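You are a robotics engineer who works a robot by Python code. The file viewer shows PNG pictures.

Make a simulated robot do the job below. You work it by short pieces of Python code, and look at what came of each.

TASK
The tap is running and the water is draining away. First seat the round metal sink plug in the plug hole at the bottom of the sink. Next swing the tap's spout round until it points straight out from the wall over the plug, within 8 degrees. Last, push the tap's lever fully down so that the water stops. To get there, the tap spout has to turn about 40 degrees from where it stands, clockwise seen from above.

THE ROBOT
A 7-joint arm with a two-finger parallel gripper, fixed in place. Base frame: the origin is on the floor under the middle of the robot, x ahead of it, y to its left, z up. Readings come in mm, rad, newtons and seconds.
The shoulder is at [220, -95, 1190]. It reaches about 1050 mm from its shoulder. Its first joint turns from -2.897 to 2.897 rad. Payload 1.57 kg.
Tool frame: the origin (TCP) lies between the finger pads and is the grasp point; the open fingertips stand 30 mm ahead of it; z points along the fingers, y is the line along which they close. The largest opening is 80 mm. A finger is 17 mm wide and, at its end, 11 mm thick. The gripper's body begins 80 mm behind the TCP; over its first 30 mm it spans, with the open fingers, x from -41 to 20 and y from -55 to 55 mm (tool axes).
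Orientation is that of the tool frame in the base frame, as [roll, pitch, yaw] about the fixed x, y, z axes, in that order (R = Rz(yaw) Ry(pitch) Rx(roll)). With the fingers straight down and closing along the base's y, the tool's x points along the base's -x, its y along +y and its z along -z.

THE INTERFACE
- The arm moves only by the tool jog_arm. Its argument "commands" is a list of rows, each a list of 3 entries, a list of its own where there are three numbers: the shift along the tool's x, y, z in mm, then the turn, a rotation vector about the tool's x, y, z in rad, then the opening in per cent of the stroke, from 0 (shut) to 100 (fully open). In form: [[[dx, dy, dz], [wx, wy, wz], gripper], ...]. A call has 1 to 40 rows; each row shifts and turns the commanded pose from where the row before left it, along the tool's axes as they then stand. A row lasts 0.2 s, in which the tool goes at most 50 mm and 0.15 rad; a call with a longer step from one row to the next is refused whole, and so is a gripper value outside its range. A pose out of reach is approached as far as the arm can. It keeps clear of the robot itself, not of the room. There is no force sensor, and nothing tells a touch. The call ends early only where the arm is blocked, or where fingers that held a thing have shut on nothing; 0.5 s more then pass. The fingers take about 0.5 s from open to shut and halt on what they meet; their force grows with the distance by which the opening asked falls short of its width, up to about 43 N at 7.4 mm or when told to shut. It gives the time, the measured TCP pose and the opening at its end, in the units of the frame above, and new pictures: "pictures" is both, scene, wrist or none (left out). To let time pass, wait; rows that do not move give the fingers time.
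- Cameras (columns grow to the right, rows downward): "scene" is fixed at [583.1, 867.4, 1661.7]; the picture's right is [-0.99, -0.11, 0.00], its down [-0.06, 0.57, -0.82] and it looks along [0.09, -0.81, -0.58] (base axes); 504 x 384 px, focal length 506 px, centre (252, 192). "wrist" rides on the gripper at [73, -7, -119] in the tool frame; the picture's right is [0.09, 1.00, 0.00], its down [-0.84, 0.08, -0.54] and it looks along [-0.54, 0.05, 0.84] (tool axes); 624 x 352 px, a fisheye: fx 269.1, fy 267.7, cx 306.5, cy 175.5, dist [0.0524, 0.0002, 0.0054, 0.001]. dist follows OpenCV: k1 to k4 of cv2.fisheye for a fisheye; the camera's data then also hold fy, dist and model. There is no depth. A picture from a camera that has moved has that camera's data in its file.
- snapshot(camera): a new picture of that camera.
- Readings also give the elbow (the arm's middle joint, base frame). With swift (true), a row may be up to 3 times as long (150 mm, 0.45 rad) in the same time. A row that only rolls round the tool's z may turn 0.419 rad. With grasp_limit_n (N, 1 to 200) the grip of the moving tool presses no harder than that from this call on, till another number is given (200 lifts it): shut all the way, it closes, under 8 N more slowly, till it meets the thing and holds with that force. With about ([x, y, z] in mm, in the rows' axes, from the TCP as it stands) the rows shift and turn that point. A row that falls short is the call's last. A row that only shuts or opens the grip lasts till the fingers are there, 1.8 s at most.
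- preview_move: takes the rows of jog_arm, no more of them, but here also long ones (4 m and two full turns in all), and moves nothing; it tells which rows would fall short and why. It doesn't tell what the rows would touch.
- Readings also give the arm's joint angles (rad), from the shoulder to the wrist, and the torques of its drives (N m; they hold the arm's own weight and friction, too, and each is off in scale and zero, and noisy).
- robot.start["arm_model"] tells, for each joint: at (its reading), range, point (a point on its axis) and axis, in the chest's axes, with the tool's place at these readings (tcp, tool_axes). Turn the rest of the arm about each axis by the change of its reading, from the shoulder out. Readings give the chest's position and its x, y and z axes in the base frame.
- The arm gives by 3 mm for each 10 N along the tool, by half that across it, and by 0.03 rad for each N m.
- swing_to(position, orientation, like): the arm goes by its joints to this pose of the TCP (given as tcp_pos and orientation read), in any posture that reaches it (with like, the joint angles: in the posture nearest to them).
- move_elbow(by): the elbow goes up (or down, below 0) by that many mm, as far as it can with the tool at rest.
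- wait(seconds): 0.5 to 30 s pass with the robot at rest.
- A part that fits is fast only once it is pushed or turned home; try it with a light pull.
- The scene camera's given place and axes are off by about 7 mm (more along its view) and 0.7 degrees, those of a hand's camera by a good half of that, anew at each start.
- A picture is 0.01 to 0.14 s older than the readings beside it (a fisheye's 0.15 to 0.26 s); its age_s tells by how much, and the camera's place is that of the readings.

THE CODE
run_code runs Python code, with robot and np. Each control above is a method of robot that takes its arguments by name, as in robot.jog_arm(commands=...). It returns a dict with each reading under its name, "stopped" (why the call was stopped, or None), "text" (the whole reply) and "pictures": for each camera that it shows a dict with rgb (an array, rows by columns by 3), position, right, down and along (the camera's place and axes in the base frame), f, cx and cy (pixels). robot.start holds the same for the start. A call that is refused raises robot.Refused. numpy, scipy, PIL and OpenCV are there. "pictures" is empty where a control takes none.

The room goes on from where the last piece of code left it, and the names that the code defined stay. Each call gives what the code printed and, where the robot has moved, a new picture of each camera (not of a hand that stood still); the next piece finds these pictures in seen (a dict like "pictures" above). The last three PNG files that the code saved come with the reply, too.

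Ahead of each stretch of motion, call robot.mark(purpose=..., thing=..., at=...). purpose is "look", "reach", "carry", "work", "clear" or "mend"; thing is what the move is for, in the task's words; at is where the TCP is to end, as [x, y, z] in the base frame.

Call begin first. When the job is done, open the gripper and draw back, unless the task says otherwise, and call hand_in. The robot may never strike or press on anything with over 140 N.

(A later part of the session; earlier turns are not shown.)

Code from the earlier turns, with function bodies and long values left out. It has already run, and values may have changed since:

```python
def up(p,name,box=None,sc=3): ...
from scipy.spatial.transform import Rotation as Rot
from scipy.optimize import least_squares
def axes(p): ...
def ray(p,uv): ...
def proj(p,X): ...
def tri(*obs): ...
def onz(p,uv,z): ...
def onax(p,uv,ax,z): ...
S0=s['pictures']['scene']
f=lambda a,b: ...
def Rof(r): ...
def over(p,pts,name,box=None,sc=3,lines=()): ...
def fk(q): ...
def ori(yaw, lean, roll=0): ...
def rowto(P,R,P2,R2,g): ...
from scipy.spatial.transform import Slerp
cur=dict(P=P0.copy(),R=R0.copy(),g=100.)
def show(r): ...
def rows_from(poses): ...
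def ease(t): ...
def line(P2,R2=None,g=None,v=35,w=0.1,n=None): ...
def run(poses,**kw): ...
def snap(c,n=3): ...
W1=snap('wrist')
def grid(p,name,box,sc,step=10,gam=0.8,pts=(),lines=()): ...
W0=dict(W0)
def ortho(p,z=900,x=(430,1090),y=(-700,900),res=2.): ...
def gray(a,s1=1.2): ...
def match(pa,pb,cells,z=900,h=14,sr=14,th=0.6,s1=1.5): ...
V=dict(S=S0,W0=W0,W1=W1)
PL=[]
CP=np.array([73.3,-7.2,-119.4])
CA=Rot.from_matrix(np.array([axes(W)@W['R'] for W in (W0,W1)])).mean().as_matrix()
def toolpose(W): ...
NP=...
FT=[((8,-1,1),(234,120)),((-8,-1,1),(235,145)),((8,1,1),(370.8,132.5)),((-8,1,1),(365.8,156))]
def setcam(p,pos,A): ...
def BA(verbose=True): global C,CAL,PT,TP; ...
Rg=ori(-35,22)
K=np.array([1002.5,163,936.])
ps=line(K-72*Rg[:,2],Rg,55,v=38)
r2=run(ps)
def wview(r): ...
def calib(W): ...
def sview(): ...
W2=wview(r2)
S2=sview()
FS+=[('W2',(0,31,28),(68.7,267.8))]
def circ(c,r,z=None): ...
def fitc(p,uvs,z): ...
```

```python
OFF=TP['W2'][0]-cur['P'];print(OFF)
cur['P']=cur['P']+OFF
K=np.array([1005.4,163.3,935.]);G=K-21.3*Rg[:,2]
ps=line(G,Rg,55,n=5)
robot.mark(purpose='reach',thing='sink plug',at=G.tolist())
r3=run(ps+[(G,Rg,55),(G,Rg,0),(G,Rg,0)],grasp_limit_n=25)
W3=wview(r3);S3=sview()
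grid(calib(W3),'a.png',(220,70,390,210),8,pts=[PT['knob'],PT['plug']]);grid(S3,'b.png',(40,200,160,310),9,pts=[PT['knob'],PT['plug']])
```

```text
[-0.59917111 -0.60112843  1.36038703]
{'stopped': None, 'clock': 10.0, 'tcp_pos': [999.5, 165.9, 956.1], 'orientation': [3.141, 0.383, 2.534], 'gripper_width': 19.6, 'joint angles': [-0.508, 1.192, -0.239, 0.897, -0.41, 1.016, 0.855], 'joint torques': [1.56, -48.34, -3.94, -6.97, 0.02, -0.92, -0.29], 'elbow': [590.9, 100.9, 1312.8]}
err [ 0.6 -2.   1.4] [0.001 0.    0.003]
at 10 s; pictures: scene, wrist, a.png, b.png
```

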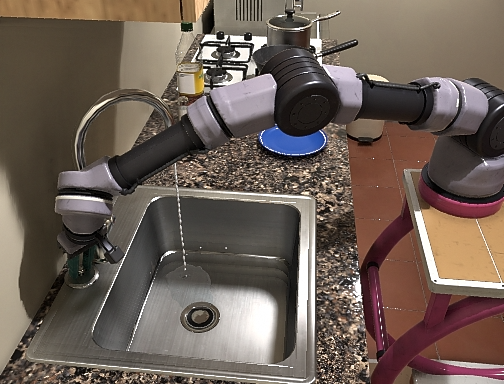

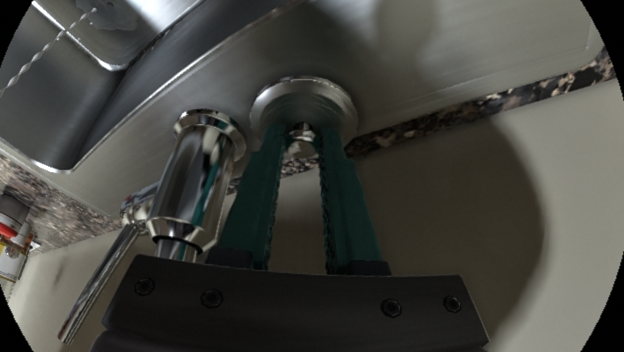

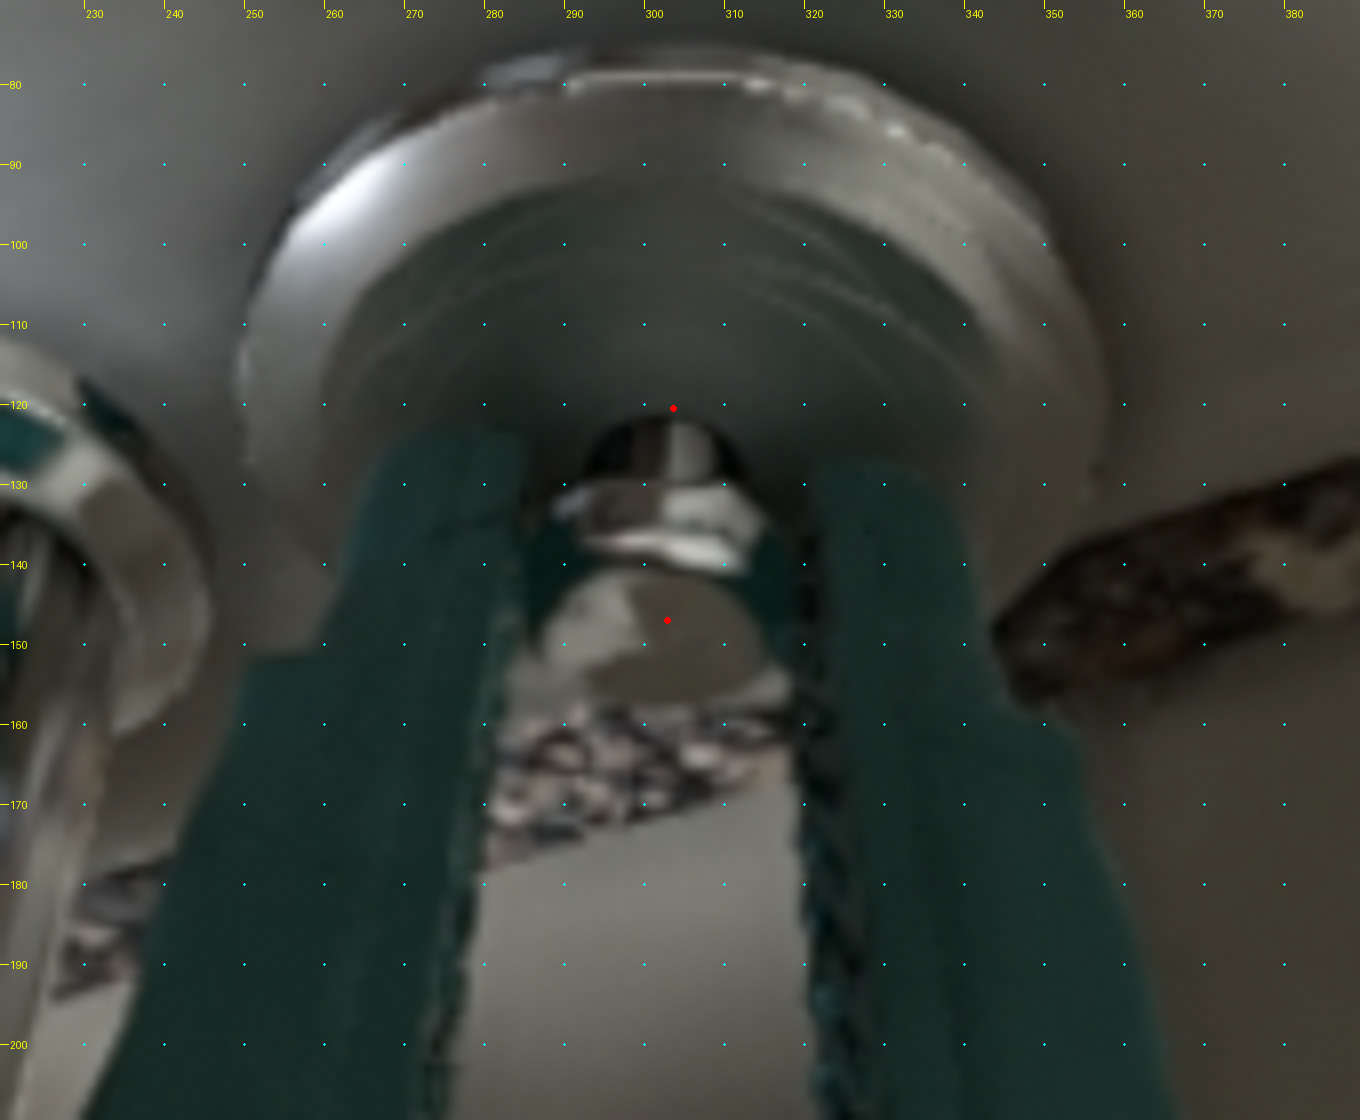

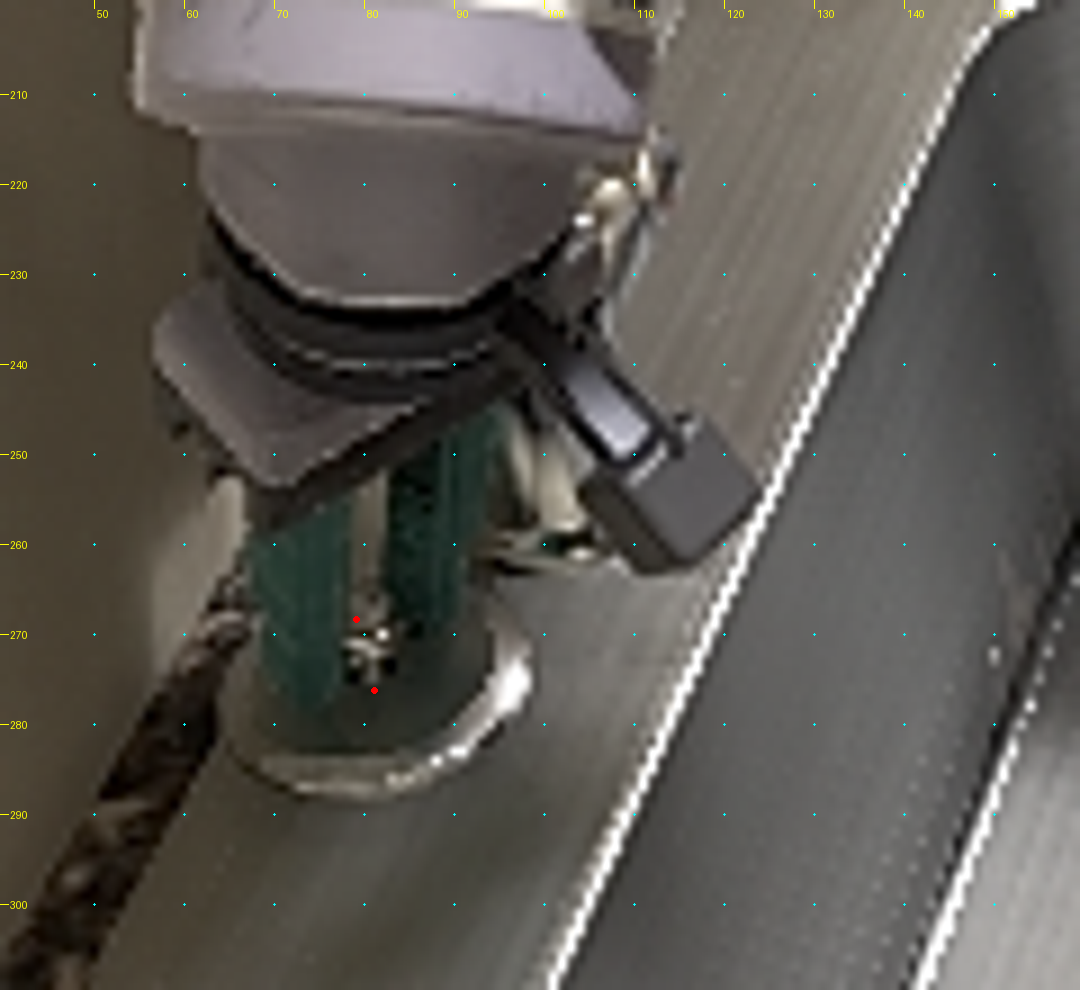

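```python
from scipy.interpolate import CubicSpline,PchipInterpolator
def path(wps,v=35,w=0.1,n=None):
    # wps: list of (P,R,g)
    Ps=np.array([cur['P']]+[q[0] for q in wps],float);Rs=Rot.from_matrix(np.array([cur['R']]+[q[1] for q in wps]))
    d=np.maximum(np.linalg.norm(np.diff(Ps,axis=0),axis=1)/v,(Rs[:-1].inv()*Rs[1:]).magnitude()/w);t=np.r_[0,np.cumsum(d)]
    n=n or int(np.ceil(1.57*t[-1]));sp=PchipInterpolator(t,Ps);sl=Slerp(t,Rs)
    ts=np.clip(ease(np.arange(1,n+1)/n)*t[-1],0,t[-1])
    return [(sp(x),sl(x).as_matrix(),wps[min(len(wps)-1,np.searchsorted(t,x)-1)][2]) for x in ts]
P3,R3=toolpose(W3);c3=calib(W3)
rim3=[(249,118),(256,97),(270,84),(290,77.5),(305,76.5),(325,80),(342,90),(353,104),(358,120)]
flat3=[(259.5,120),(265,106),(278,96),(303,91),(325,97),(340,108),(346,125)]
print(fitc(c3,rim3,919),fitc(c3,flat3,922),onz(c3,(301.5,149.5),940.3))
pc=np.r_[fitc(c3,flat3,922)[0],922];HOLD=pc-P3;print(P3,HOLD)
D=PT['drain'];T=D+[0,0,8+60]-HOLD
ps=path([(G+[-8,12,35],Rg,0),(G+[-85,10,50],Rg,0),(T+[22,15,95],Rg,0),(T,Rg,0)],v=36)
print(np.array([p[0] for p in ps]).round(0),robot.preview_move(commands=rows_from(ps))['text'])
robot.mark(purpose='carry',thing='sink plug',at=(D+[0,0,8]-HOLD).tolist())
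r4=run(ps)
W4=wview(r4);S4=sview()
grid(calib(W4),'a.png',(220,0,390,170),8,pts=[PT['drain']]);grid(S4,'b.png',(150,230,260,345),9,pts=[PT['drain']])
```

```text
(array([1005.3,  162.7]), 33.4) (array([1005.7,  162.2]), 26.5) [1006.7  162.   940.3]
[999.38979276 166.84811374 956.56933225] [  6.31020724  -4.64811374 -34.56933225]
[[ 999.  169.  959.]
 [ 997.  174.  971.]
 [ 993.  179.  986.]
 [ 982.  180.  995.]
 [ 954.  179. 1001.]
 [ 919.  178. 1005.]
 [ 887.  172. 1001.]
 [ 854.  155.  988.]
 [ 825.  135.  969.]
 [ 804.  120.  949.]
 [ 792.  112.  928.]
 [ 784.  107.  903.]
 [ 779.  104.  880.]
 [ 777.  102.  862.]
 [ 777.  101.  850.]
 [ 777.  101.  846.]] every row is in reach
{'stopped': None, 'clock': 13.5, 'tcp_pos': [780.0, 99.5, 845.7], 'orientation': [-3.141, 0.382, 2.534], 'gripper_width': 19.6, 'joint angles': [-0.745, 1.009, -0.374, 1.84, -0.262, 0.201, 1.328], 'joint torques': [1.53, -38.7, -6.42, -2.83, 0.23, -0.61, -0.21], 'elbow': [513.2, 157.1, 1387.6]}
err [ 3.4 -1.4  0.1] [0.001 0.002 0.003]
at 14 s; pictures: scene, wrist, a.png, b.png
```

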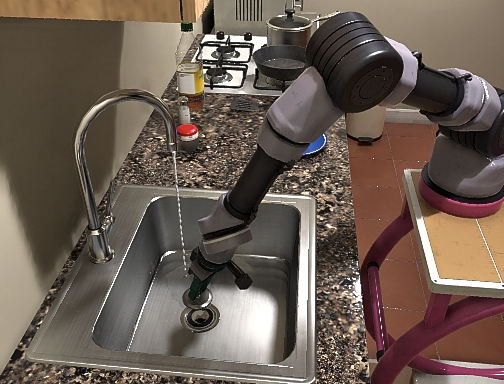

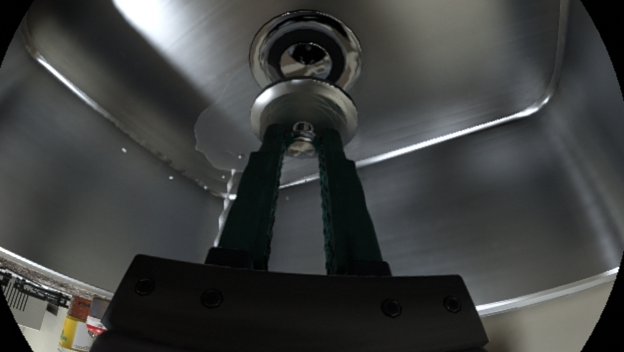

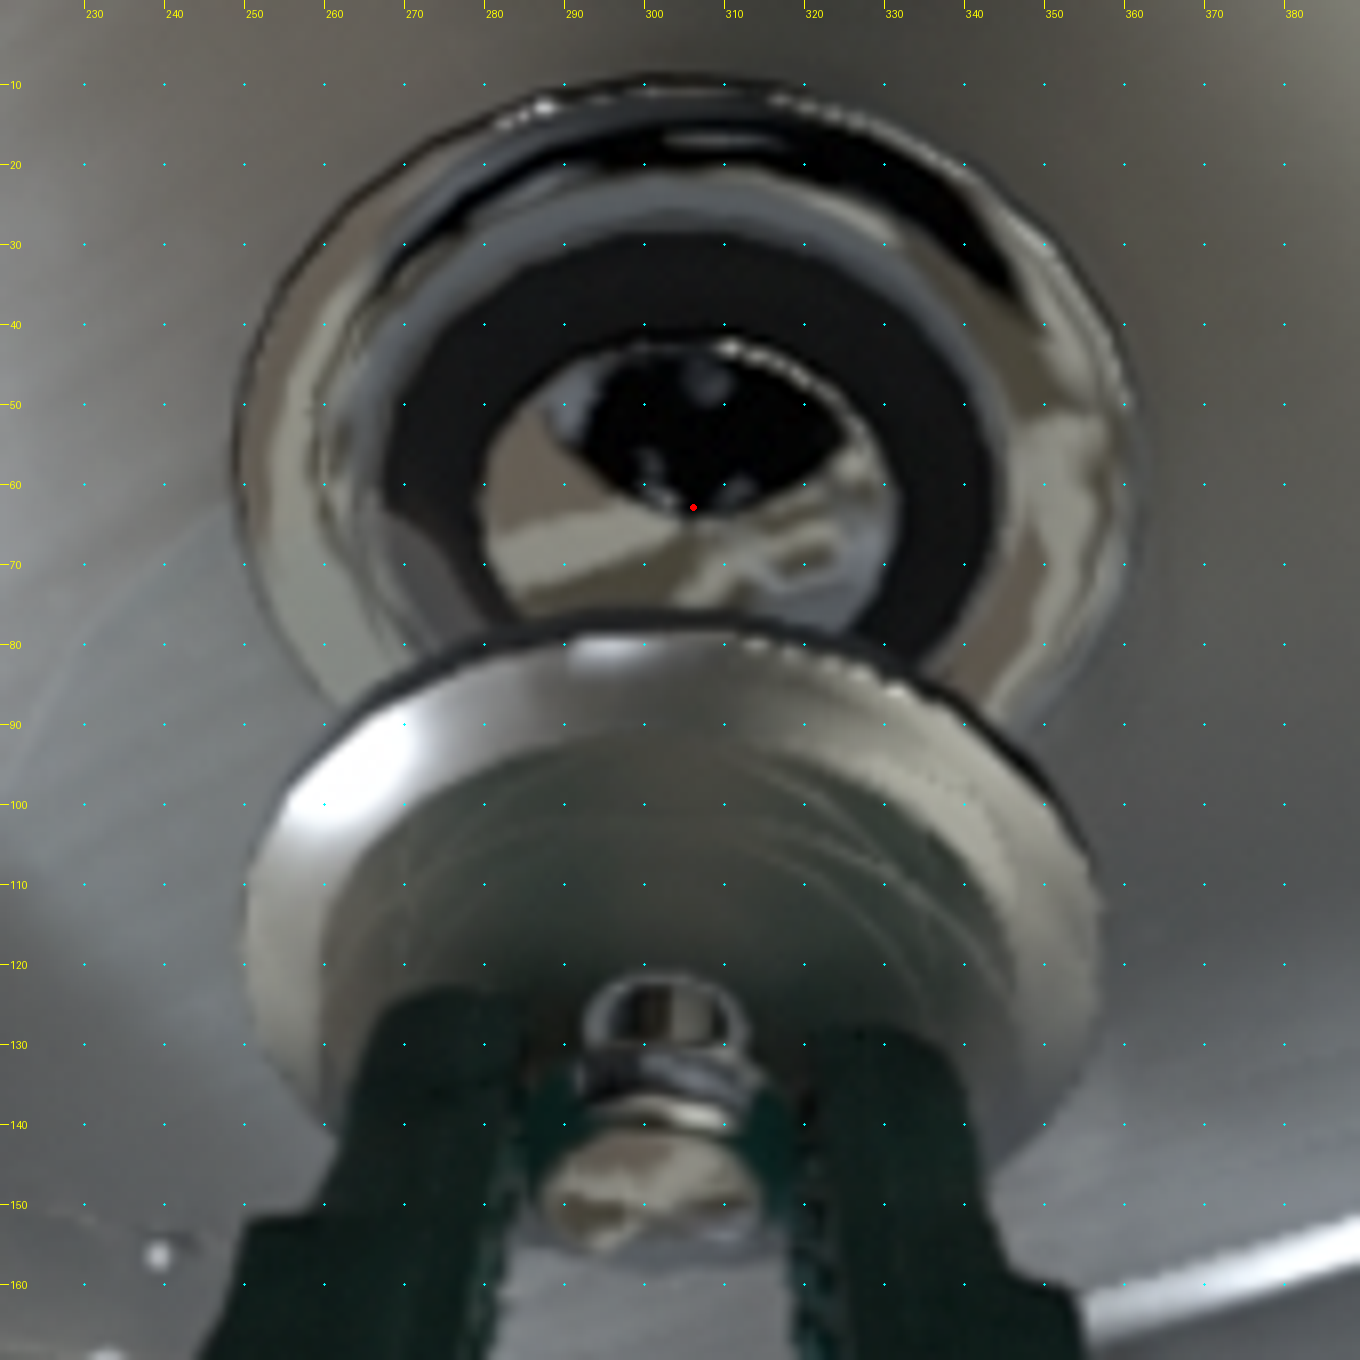

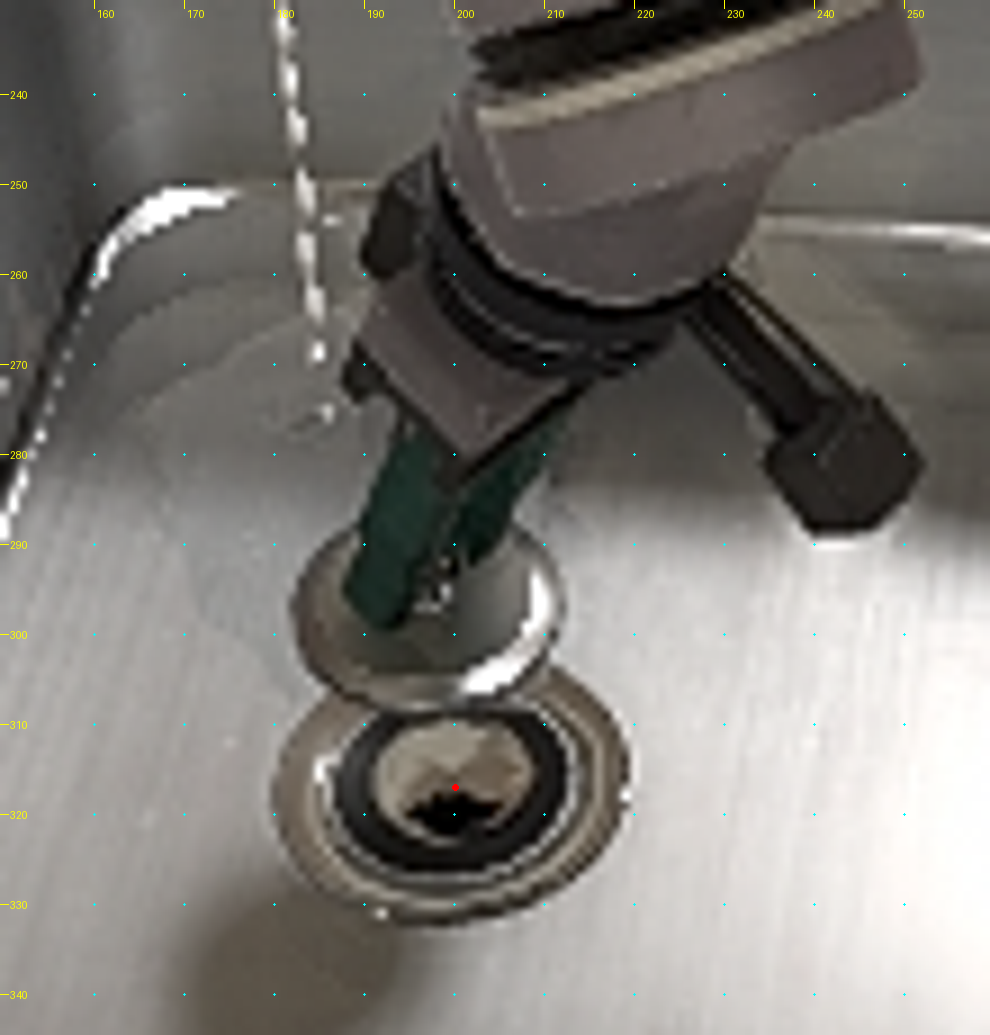

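```python
c4=calib(W4);P4,R4=toolpose(W4);print(P4,cur['P'],W4['position']-R4@CP)
out4=[(248.3,56),(252,39),(262,25.5),(282,13),(305,8.5),(328,13),(345,24),(357,39),(362.5,58),(359,75),(252,75),(260,86)]
blk4=[(267,58),(272,44),(285,33),(305,28.3),(325,33),(338,44),(343.8,60),(341,72),(335,80)]
inn4=[(279.3,61),(285,49),(305,42),(324,48),(332,62),(329,73),(283,74)]
out1=[(217.7,32),(222,19),(241,10.5),(260,19),(268,35),(262,49),(245,56.5),(225,48)]
outS=[(179.4,318),(185,306.5),(201,301.2),(215,306),(220,315.5),(214,327),(198,332.5),(184,328)]
for z in (738,741,744,747): print(z,fitc(c4,out4,z),fitc(C['W1'],out1,z),fitc(C['S'],outS,z),'| blk',fitc(c4,blk4,z),'in',fitc(c4,inn4,z))
pp=P4+HOLD;print('plug',pp,fitc(C['S'],[(181.8,297),(186,305.5),(197,308.8),(208,305),(212.3,296.5),(209,290),(186,289.5)],pp[2]-4))
print(robot.preview_move(commands=rows_from(line(cur['P']+[-2,1,-64],n=6)))['text'])
```

```text
[779.95765422  99.54570799 845.83384748] [776.580042   100.92682523 845.64020223] [779.88669574  99.50169475 845.99721472]
738 (array([785. ,  93.6]), 45.8) (array([785.3,  92.7]), 45.9) (array([785.6,  90.4]), 46.8) | blk (array([784.8,  94. ]), 30.4) in (array([786.6,  93.2]), 21.0)
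741 (array([783.5,  94.6]), 45.1) (array([784.3,  94. ]), 45.6) (array([785. ,  92.9]), 46.6) | blk (array([783.3,  95. ]), 29.9) in (array([785. ,  94.3]), 20.7)
744 (array([782. ,  95.6]), 44.4) (array([783.3,  95.3]), 45.3) (array([784.3,  95.4]), 46.5) | blk (array([781.8,  96. ]), 29.4) in (array([783.5,  95.3]), 20.4)
747 (array([780.6,  96.6]), 43.7) (array([782.2,  96.6]), 45.0) (array([783.7,  97.9]), 46.3) | blk (array([780.2,  97. ]), 29.0) in (array([782. ,  96.2]), 20.0)
plug [786.26786145  94.89759425 811.26451523] (array([786.7,  94.3]), 34.2)
every row is in reach
at 14 s; pictures: scene, wrist
```

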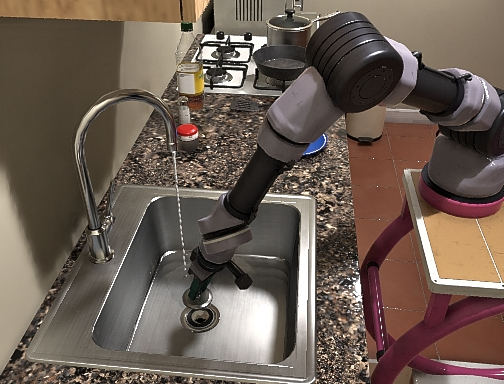

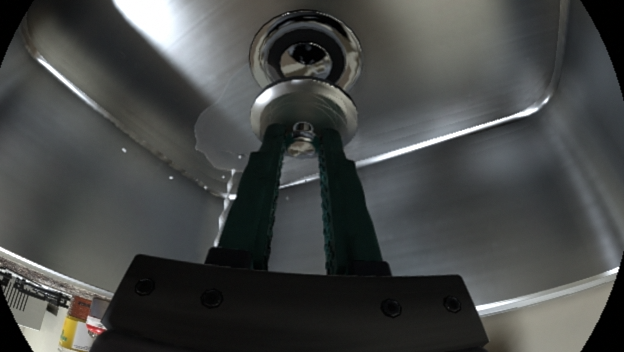

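```python
robot.mark(purpose='carry',thing='sink plug',at=(np.array([783.5,94.7,748])-HOLD).tolist())
r5=run(line(cur['P']+[-2.6,0,-56],n=6))
W5=wview(r5);S5=sview();c5=calib(W5);P5,R5=toolpose(W5);print(P5+HOLD)
DR=np.array([783.5,94.7,741])
grid(c5,'a.png',(220,40,390,180),8,lines=[circ(DR,45.2)]);grid(S5,'b.png',(160,270,240,345),12,lines=[circ(DR,45.2)])
```

```text
{'stopped': None, 'clock': 15.0, 'tcp_pos': [776.2, 100.5, 790.3], 'orientation': [3.139, 0.382, 2.535], 'gripper_width': 19.6, 'joint angles': [-0.754, 1.124, -0.377, 1.799, -0.215, 0.126, 1.367], 'joint torques': [1.16, -40.1, -6.99, -2.85, 0.25, -0.58, -0.24], 'elbow': [527.1, 173.9, 1343.3]}
err [ 2.2 -0.4  0.7] [0.003 0.    0.005]
[781.89616896  95.20937584 756.93903101]
at 16 s; pictures: scene, wrist, a.png, b.png
```

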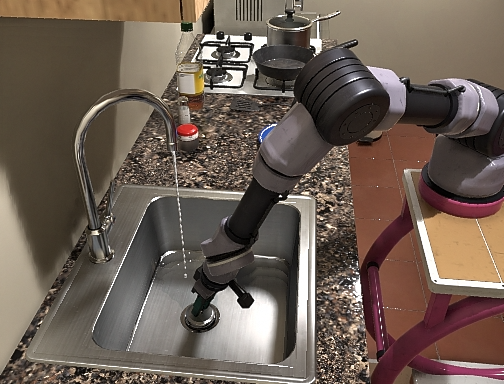

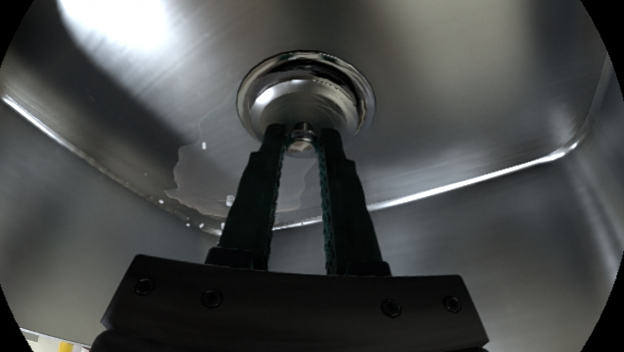

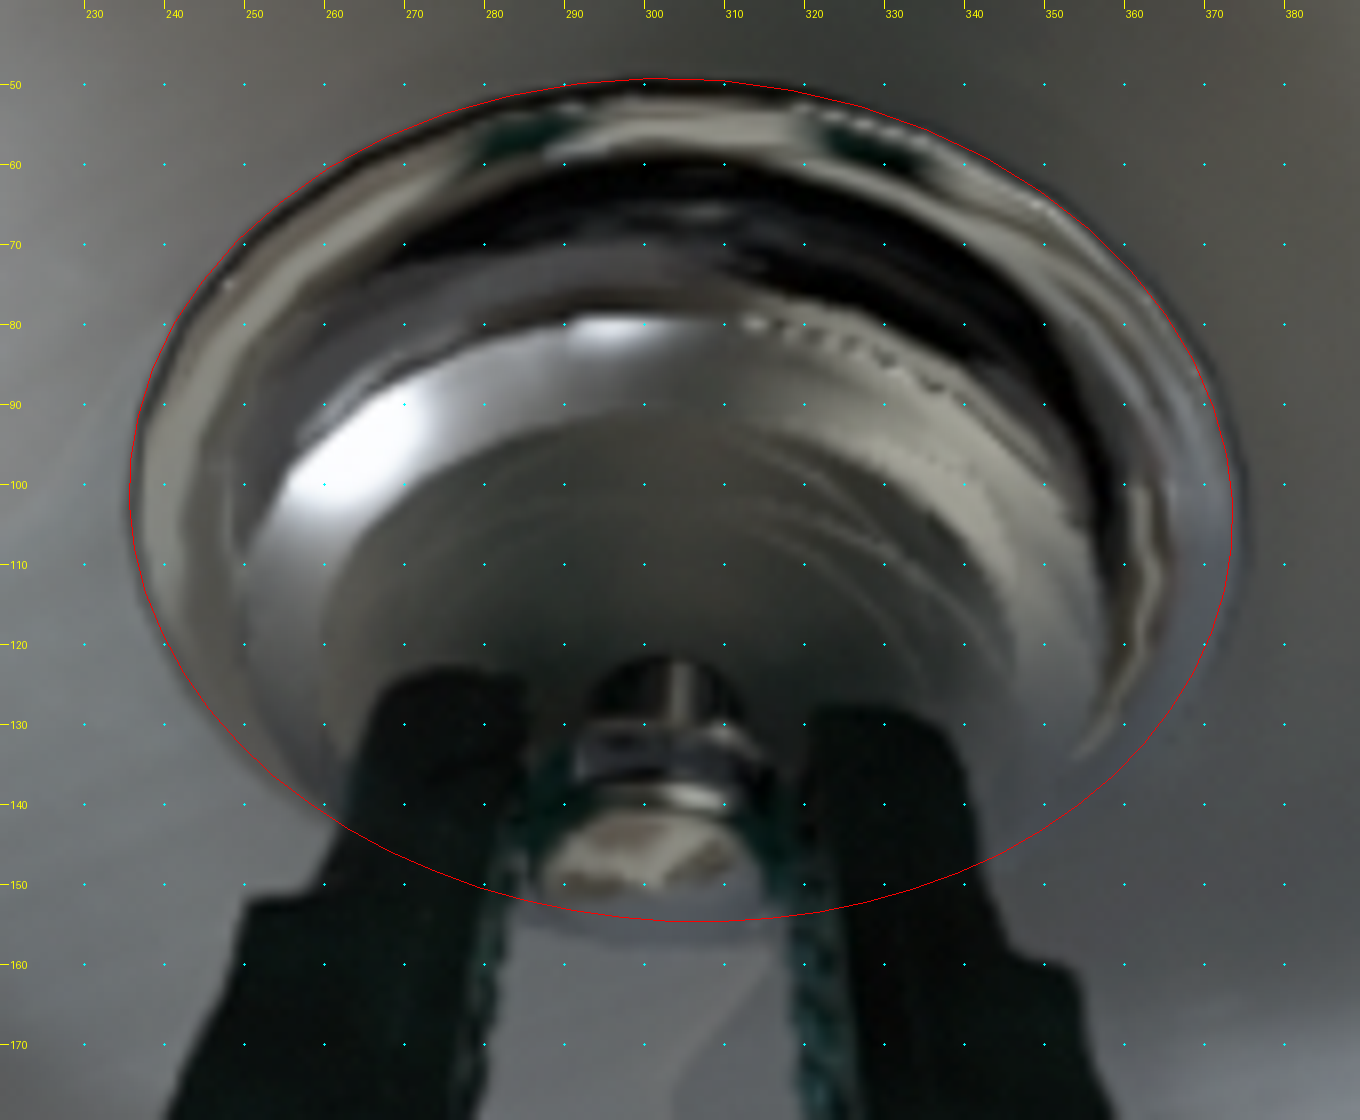

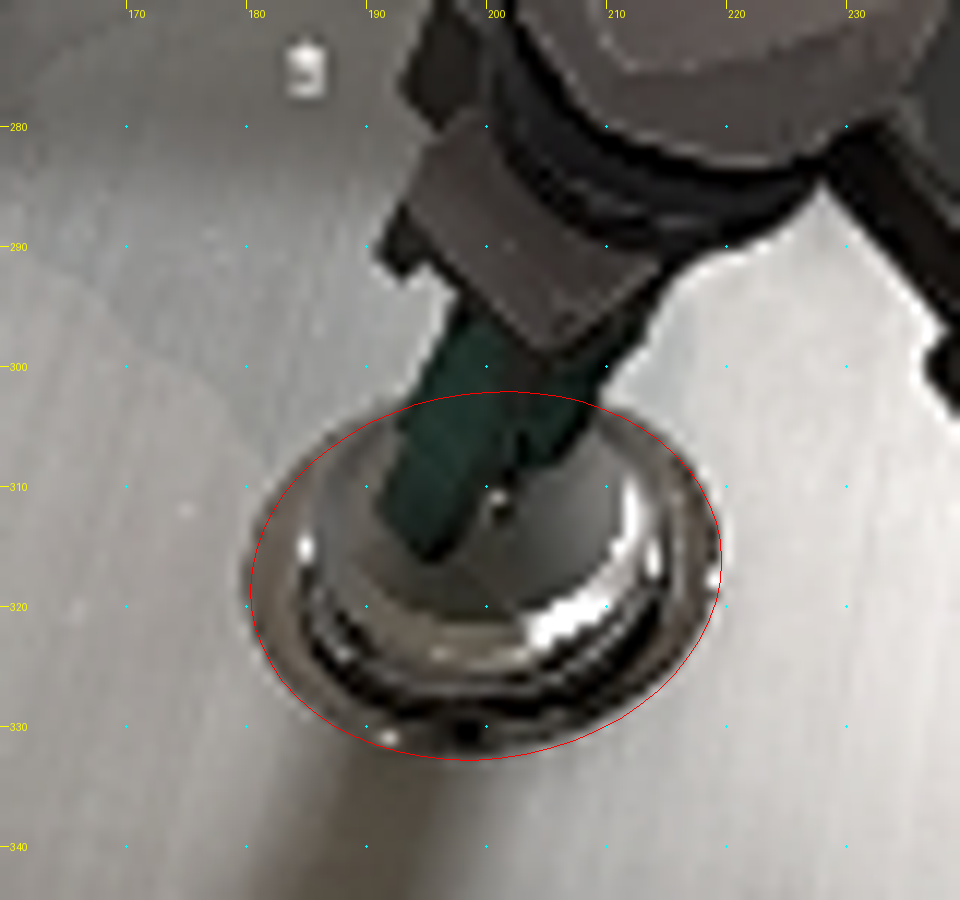

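```python
robot.mark(purpose='work',thing='sink plug',at=(np.array([783.5,95,747])-HOLD).tolist())
r6=run(line(cur['P']+[1.6,0,-13],n=4))
W6=wview(r6);S6=sview();c6=calib(W6);P6,R6=toolpose(W6);print(P6+HOLD)
grid(c6,'a.png',(220,40,390,180),8,lines=[circ(DR,45.2)]);grid(S6,'b.png',(160,270,240,345),12,lines=[circ(DR,45.2)])
```

```text
{'stopped': None, 'clock': 17.1, 'tcp_pos': [777.0, 99.9, 782.0], 'orientation': [3.14, 0.384, 2.532], 'gripper_width': 19.5, 'joint angles': [-0.756, 1.145, -0.377, 1.784, -0.208, 0.122, 1.368], 'joint torques': [1.17, -32.42, -4.3, -2.33, 0.19, -1.07, -0.21], 'elbow': [529.5, 178.5, 1334.6]}
err [ 1.4 -1.   5.4] [ 0.001 -0.001  0.002]
[783.05549926  94.78568607 747.77955747]
at 19 s; pictures: scene, wrist, a.png, b.png
```

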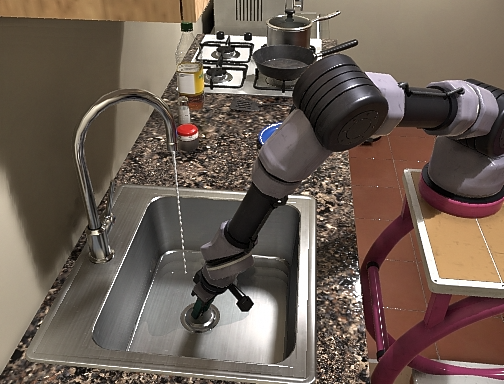

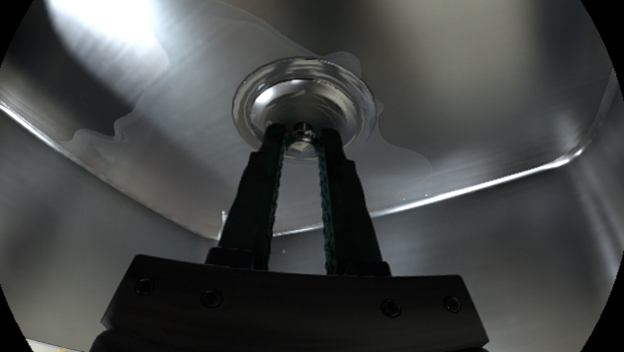

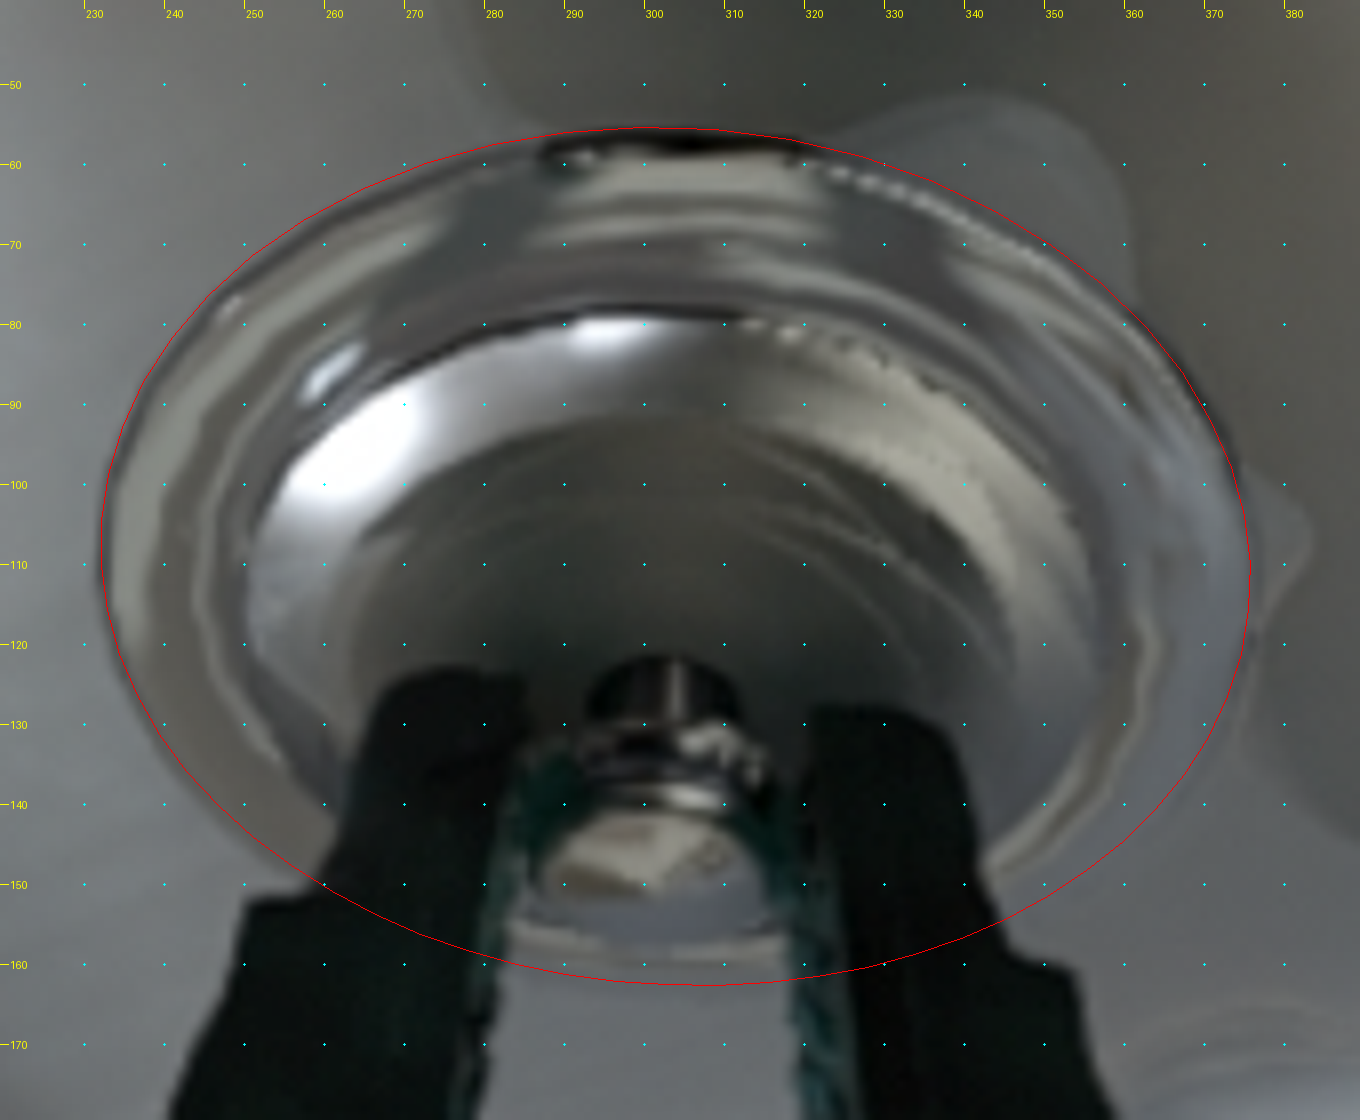

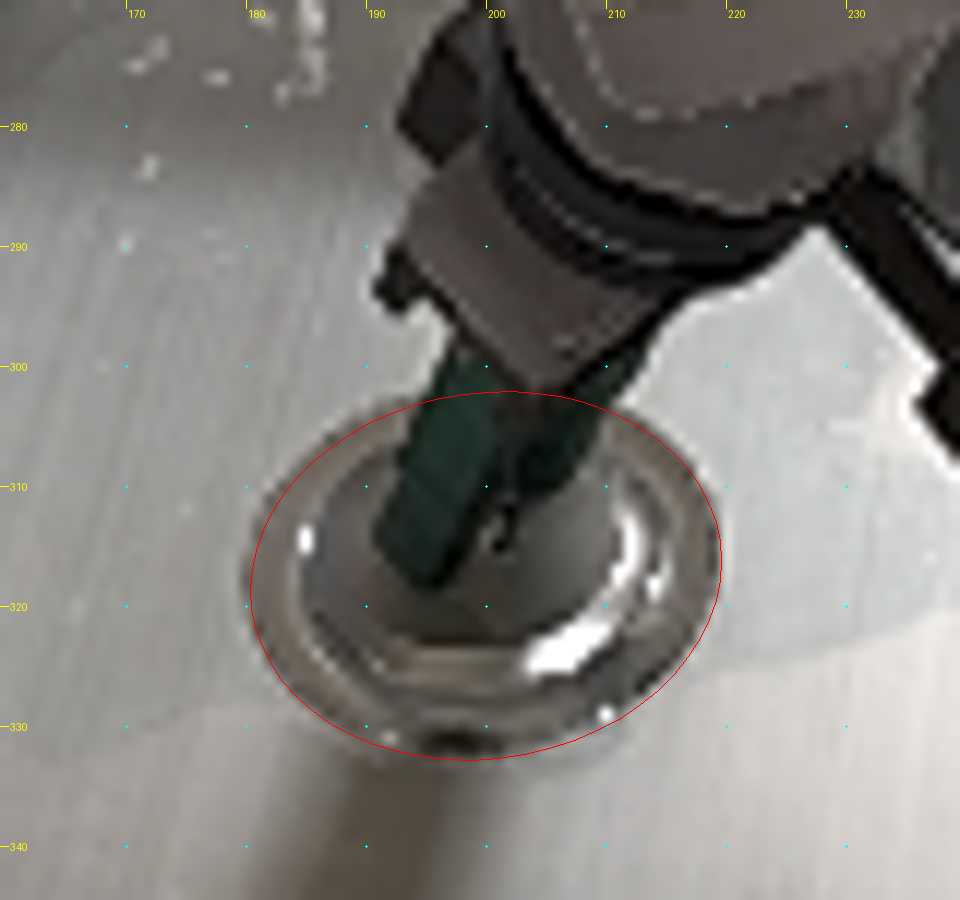

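```python
AX=np.array([989.1,95.2,0]);print(tri((C['S'],(185.8,275.3)),(C['W1'],(205.6,81.2))))
# stream as a vertical line seen from several views
so=[(C['S'],(174.3,156)),(C['S'],(184.8,268.6)),(C['W1'],(201,88)),(C['W1'],(157,190)),(C['W2'],(2,131)),(C['W2'],(100,26)),(c3,(2,90)),(c3,(55,18))]
def rs(x):
    o=[]
    for p,uv in so:
        a,d=ray(p,uv);n=np.array([-d[1],d[0]]);n/=np.linalg.norm(n);o.append(n@(x-a[:2]))
    return o
f_=least_squares(rs,[840,-18]);print(f_.x,np.round(f_.fun,1));v=f_.x-AX[:2];print(np.linalg.norm(v),np.degrees(np.arctan2(-v[1],-v[0])))
u=np.r_[v/np.linalg.norm(v),0];nn=np.array([-u[1],u[0],0])
for uv in [(78.5,150),(83,122),(100,102),(131,94),(155,104),(168,122),(171.5,135),(172,144),(172.6,151)]:
    o,d=ray(C['S'],uv);X=o+d*((AX-o)@nn)/(d@nn);print(uv,X.round(0),round((X-AX)@u,1))
grid(C['S'],'a.png',(65,80,195,170),9)
```

```text
(array([840.1, -18.5, 756.4]), [0.3, 0.3])
[840.65397147 -20.93613001] [ 1.2 -1.1  1.2  0.6 -4.9 -3.1 -5.  11.8]
188.4776487490417 38.0377006578921
(78.5, 150) [ 986.   93. 1176.] 3.4
(83, 122) [ 972.   82. 1229.] 22.0
(100, 102) [ 943.   59. 1259.] 58.6
(131, 94) [ 897.   23. 1260.] 117.3
(155, 104) [ 862.   -4. 1229.] 161.2
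(168, 122) [ 844.  -18. 1184.] 183.8
(171.5, 135) [ 841.  -21. 1153.] 188.3
(172, 144) [ 841.  -20. 1132.] 187.4
(172.6, 151) [ 842.  -20. 1115.] 187.1
at 19 s; pictures: a.png
```

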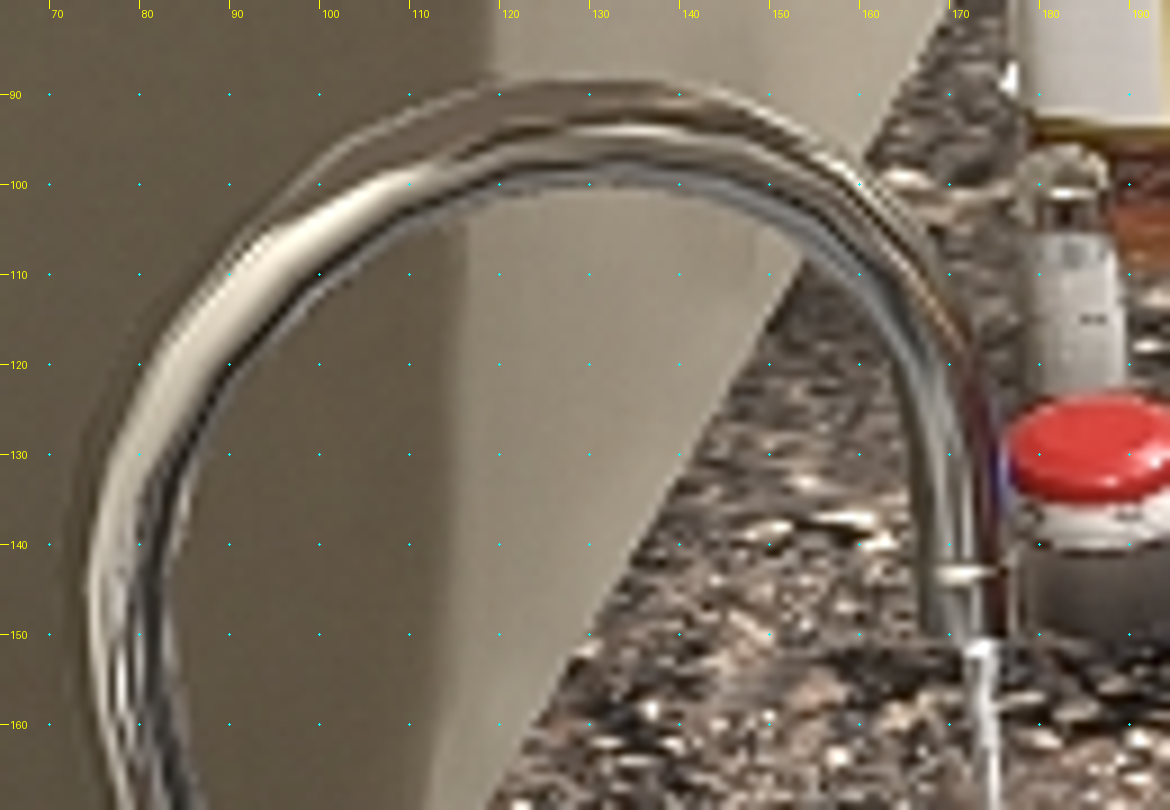

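```python
def spout(ang):
    u=-np.array([np.cos(np.radians(ang)),np.sin(np.radians(ang)),0]);Z=np.array([0,0,1.])
    pts=[AX+Z*z for z in np.arange(915,1170,8)]+[AX+u*94*(1-np.cos(a))+Z*(1170+94*np.sin(a)) for a in np.linspace(0,np.pi,35)]+[AX+u*188+Z*z for z in np.arange(1165,1115,-8)]
    return np.array(pts),np.array([AX+u*188+Z*z for z in np.arange(745,1115,8)])
def boxes(g):
    h=g*.4
    return {'f+':([-9,h,-80],[9,h+15,30]),'f-':([-9,-h-15,-80],[9,-h,30]),'body':([-43,-55,-140],[25,55,-78]),'cam':([25,-30,-160],[102,18,-100]),'wrist':([-55,-55,-280],[55,55,-140])}
def clear(ps,pts):
    best={}
    for P,R,g in ps:
        q=(pts-P)@R
        for n,(lo,hi) in boxes(g).items():
            d=np.linalg.norm(np.maximum(0,np.maximum(np.array(lo)-q,q-np.array(hi))),axis=1).min();best[n]=min(best.get(n,1e9),round(d))
    return best
Rs=ori(38,58);SP=np.array([841,-21,1168.]);GS=SP-10*Rs[:,2]
P=cur['P']
ps=path([(P+[-6,4,55],Rg,55),(np.array([715,55,1020.]),ori(-8,36),80),(np.array([735,-55,1180.]),ori(28,54),80),(GS-70*Rs[:,2],Rs,80)],v=42,w=0.12)
print(len(ps),ps[-1][0]);sp,st=spout(38);print(clear(ps,sp),clear(ps,st))
print(robot.preview_move(commands=rows_from(ps))['text'])
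def rotz(P,R,a):
    Q=Rot.from_euler('z',a,degrees=True).as_matrix();return AX+Q@(P-AX),Q@R
print(robot.preview_move(commands=rows_from(ps+[(GS,Rs,80)]+[(*rotz(GS,Rs,-a),0) for a in(10,20,30,39)]))['text'])
```

```text
22 [ 787.53831845  -62.76884336 1210.39354114]
{'f+': 53, 'f-': 53, 'body': 141, 'cam': 176, 'wrist': 160} {'f+': 93, 'f-': 87, 'body': 113, 'cam': 187, 'wrist': 125}
every row is in reach
every row is in reach
at 23 s; pictures: scene, wrist
```

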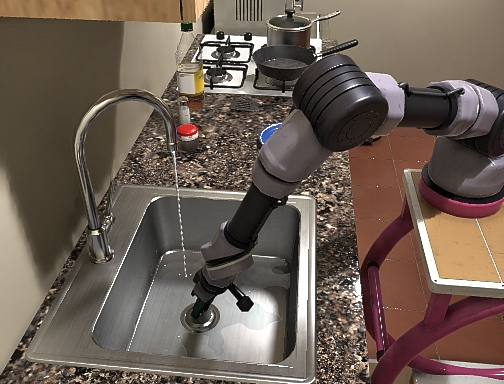

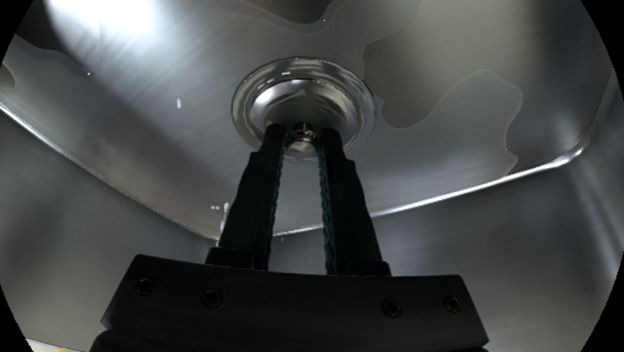

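```python
robot.mark(purpose='clear',thing='sink plug',at=(P+[-6,4,55]).tolist())
r7=run([(P+[0,0,4],Rg,0),(P+[0,0,4],Rg,55)])
robot.mark(purpose='reach',thing="tap's spout",at=GS.tolist())
ps=path([(P+[-6,4,55],Rg,55),(np.array([715,55,1020.]),ori(-8,36),80),(np.array([735,-55,1180.]),ori(28,54),80),(GS-70*Rs[:,2],Rs,80)],v=42,w=0.12)
r8=run(ps)
def snap(c,n=1):
    return dict(robot.snapshot(camera=c)['pictures'][c])
W8=wview(r8);S8=sview();c8=calib(W8)
grid(c8,'a.png',(150,20,500,290),4,step=20,lines=[spout(38)[0],spout(38)[1]],pts=[PT['levtip'],PT['red']]);grid(S8,'b.png',(160,270,240,345),12,lines=[circ(DR,45.2)])
```

```text
{'stopped': None, 'clock': 24.5, 'tcp_pos': [777.0, 100.3, 781.3], 'orientation': [-3.141, 0.384, 2.532], 'gripper_width': 44.3, 'joint angles': [-0.757, 1.147, -0.379, 1.784, -0.206, 0.122, 1.37], 'joint torques': [0.44, -38.85, -7.48, -2.1, 0.13, -0.42, -0.34], 'elbow': [531.2, 174.8, 1333.1]}
err [ 1.4 -0.6  0.7] [-0.     0.     0.001]
{'stopped': None, 'clock': 30.0, 'tcp_pos': [787.6, -64.2, 1211.2], 'orientation': [-3.137, 1.014, -2.473], 'gripper_width': 64.4, 'joint angles': [-0.593, 0.384, -0.939, 2.196, -1.044, -1.183, 1.232], 'joint torques': [0.68, -20.08, -5.25, -5.3, 0.59, -0.64, -0.37], 'elbow': [389.9, -18.8, 1585.9]}
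err [ 0.1 -1.4  0.8] [-0.001 -0.003  0.001]
at 31 s; pictures: scene, wrist, a.png, b.png
```

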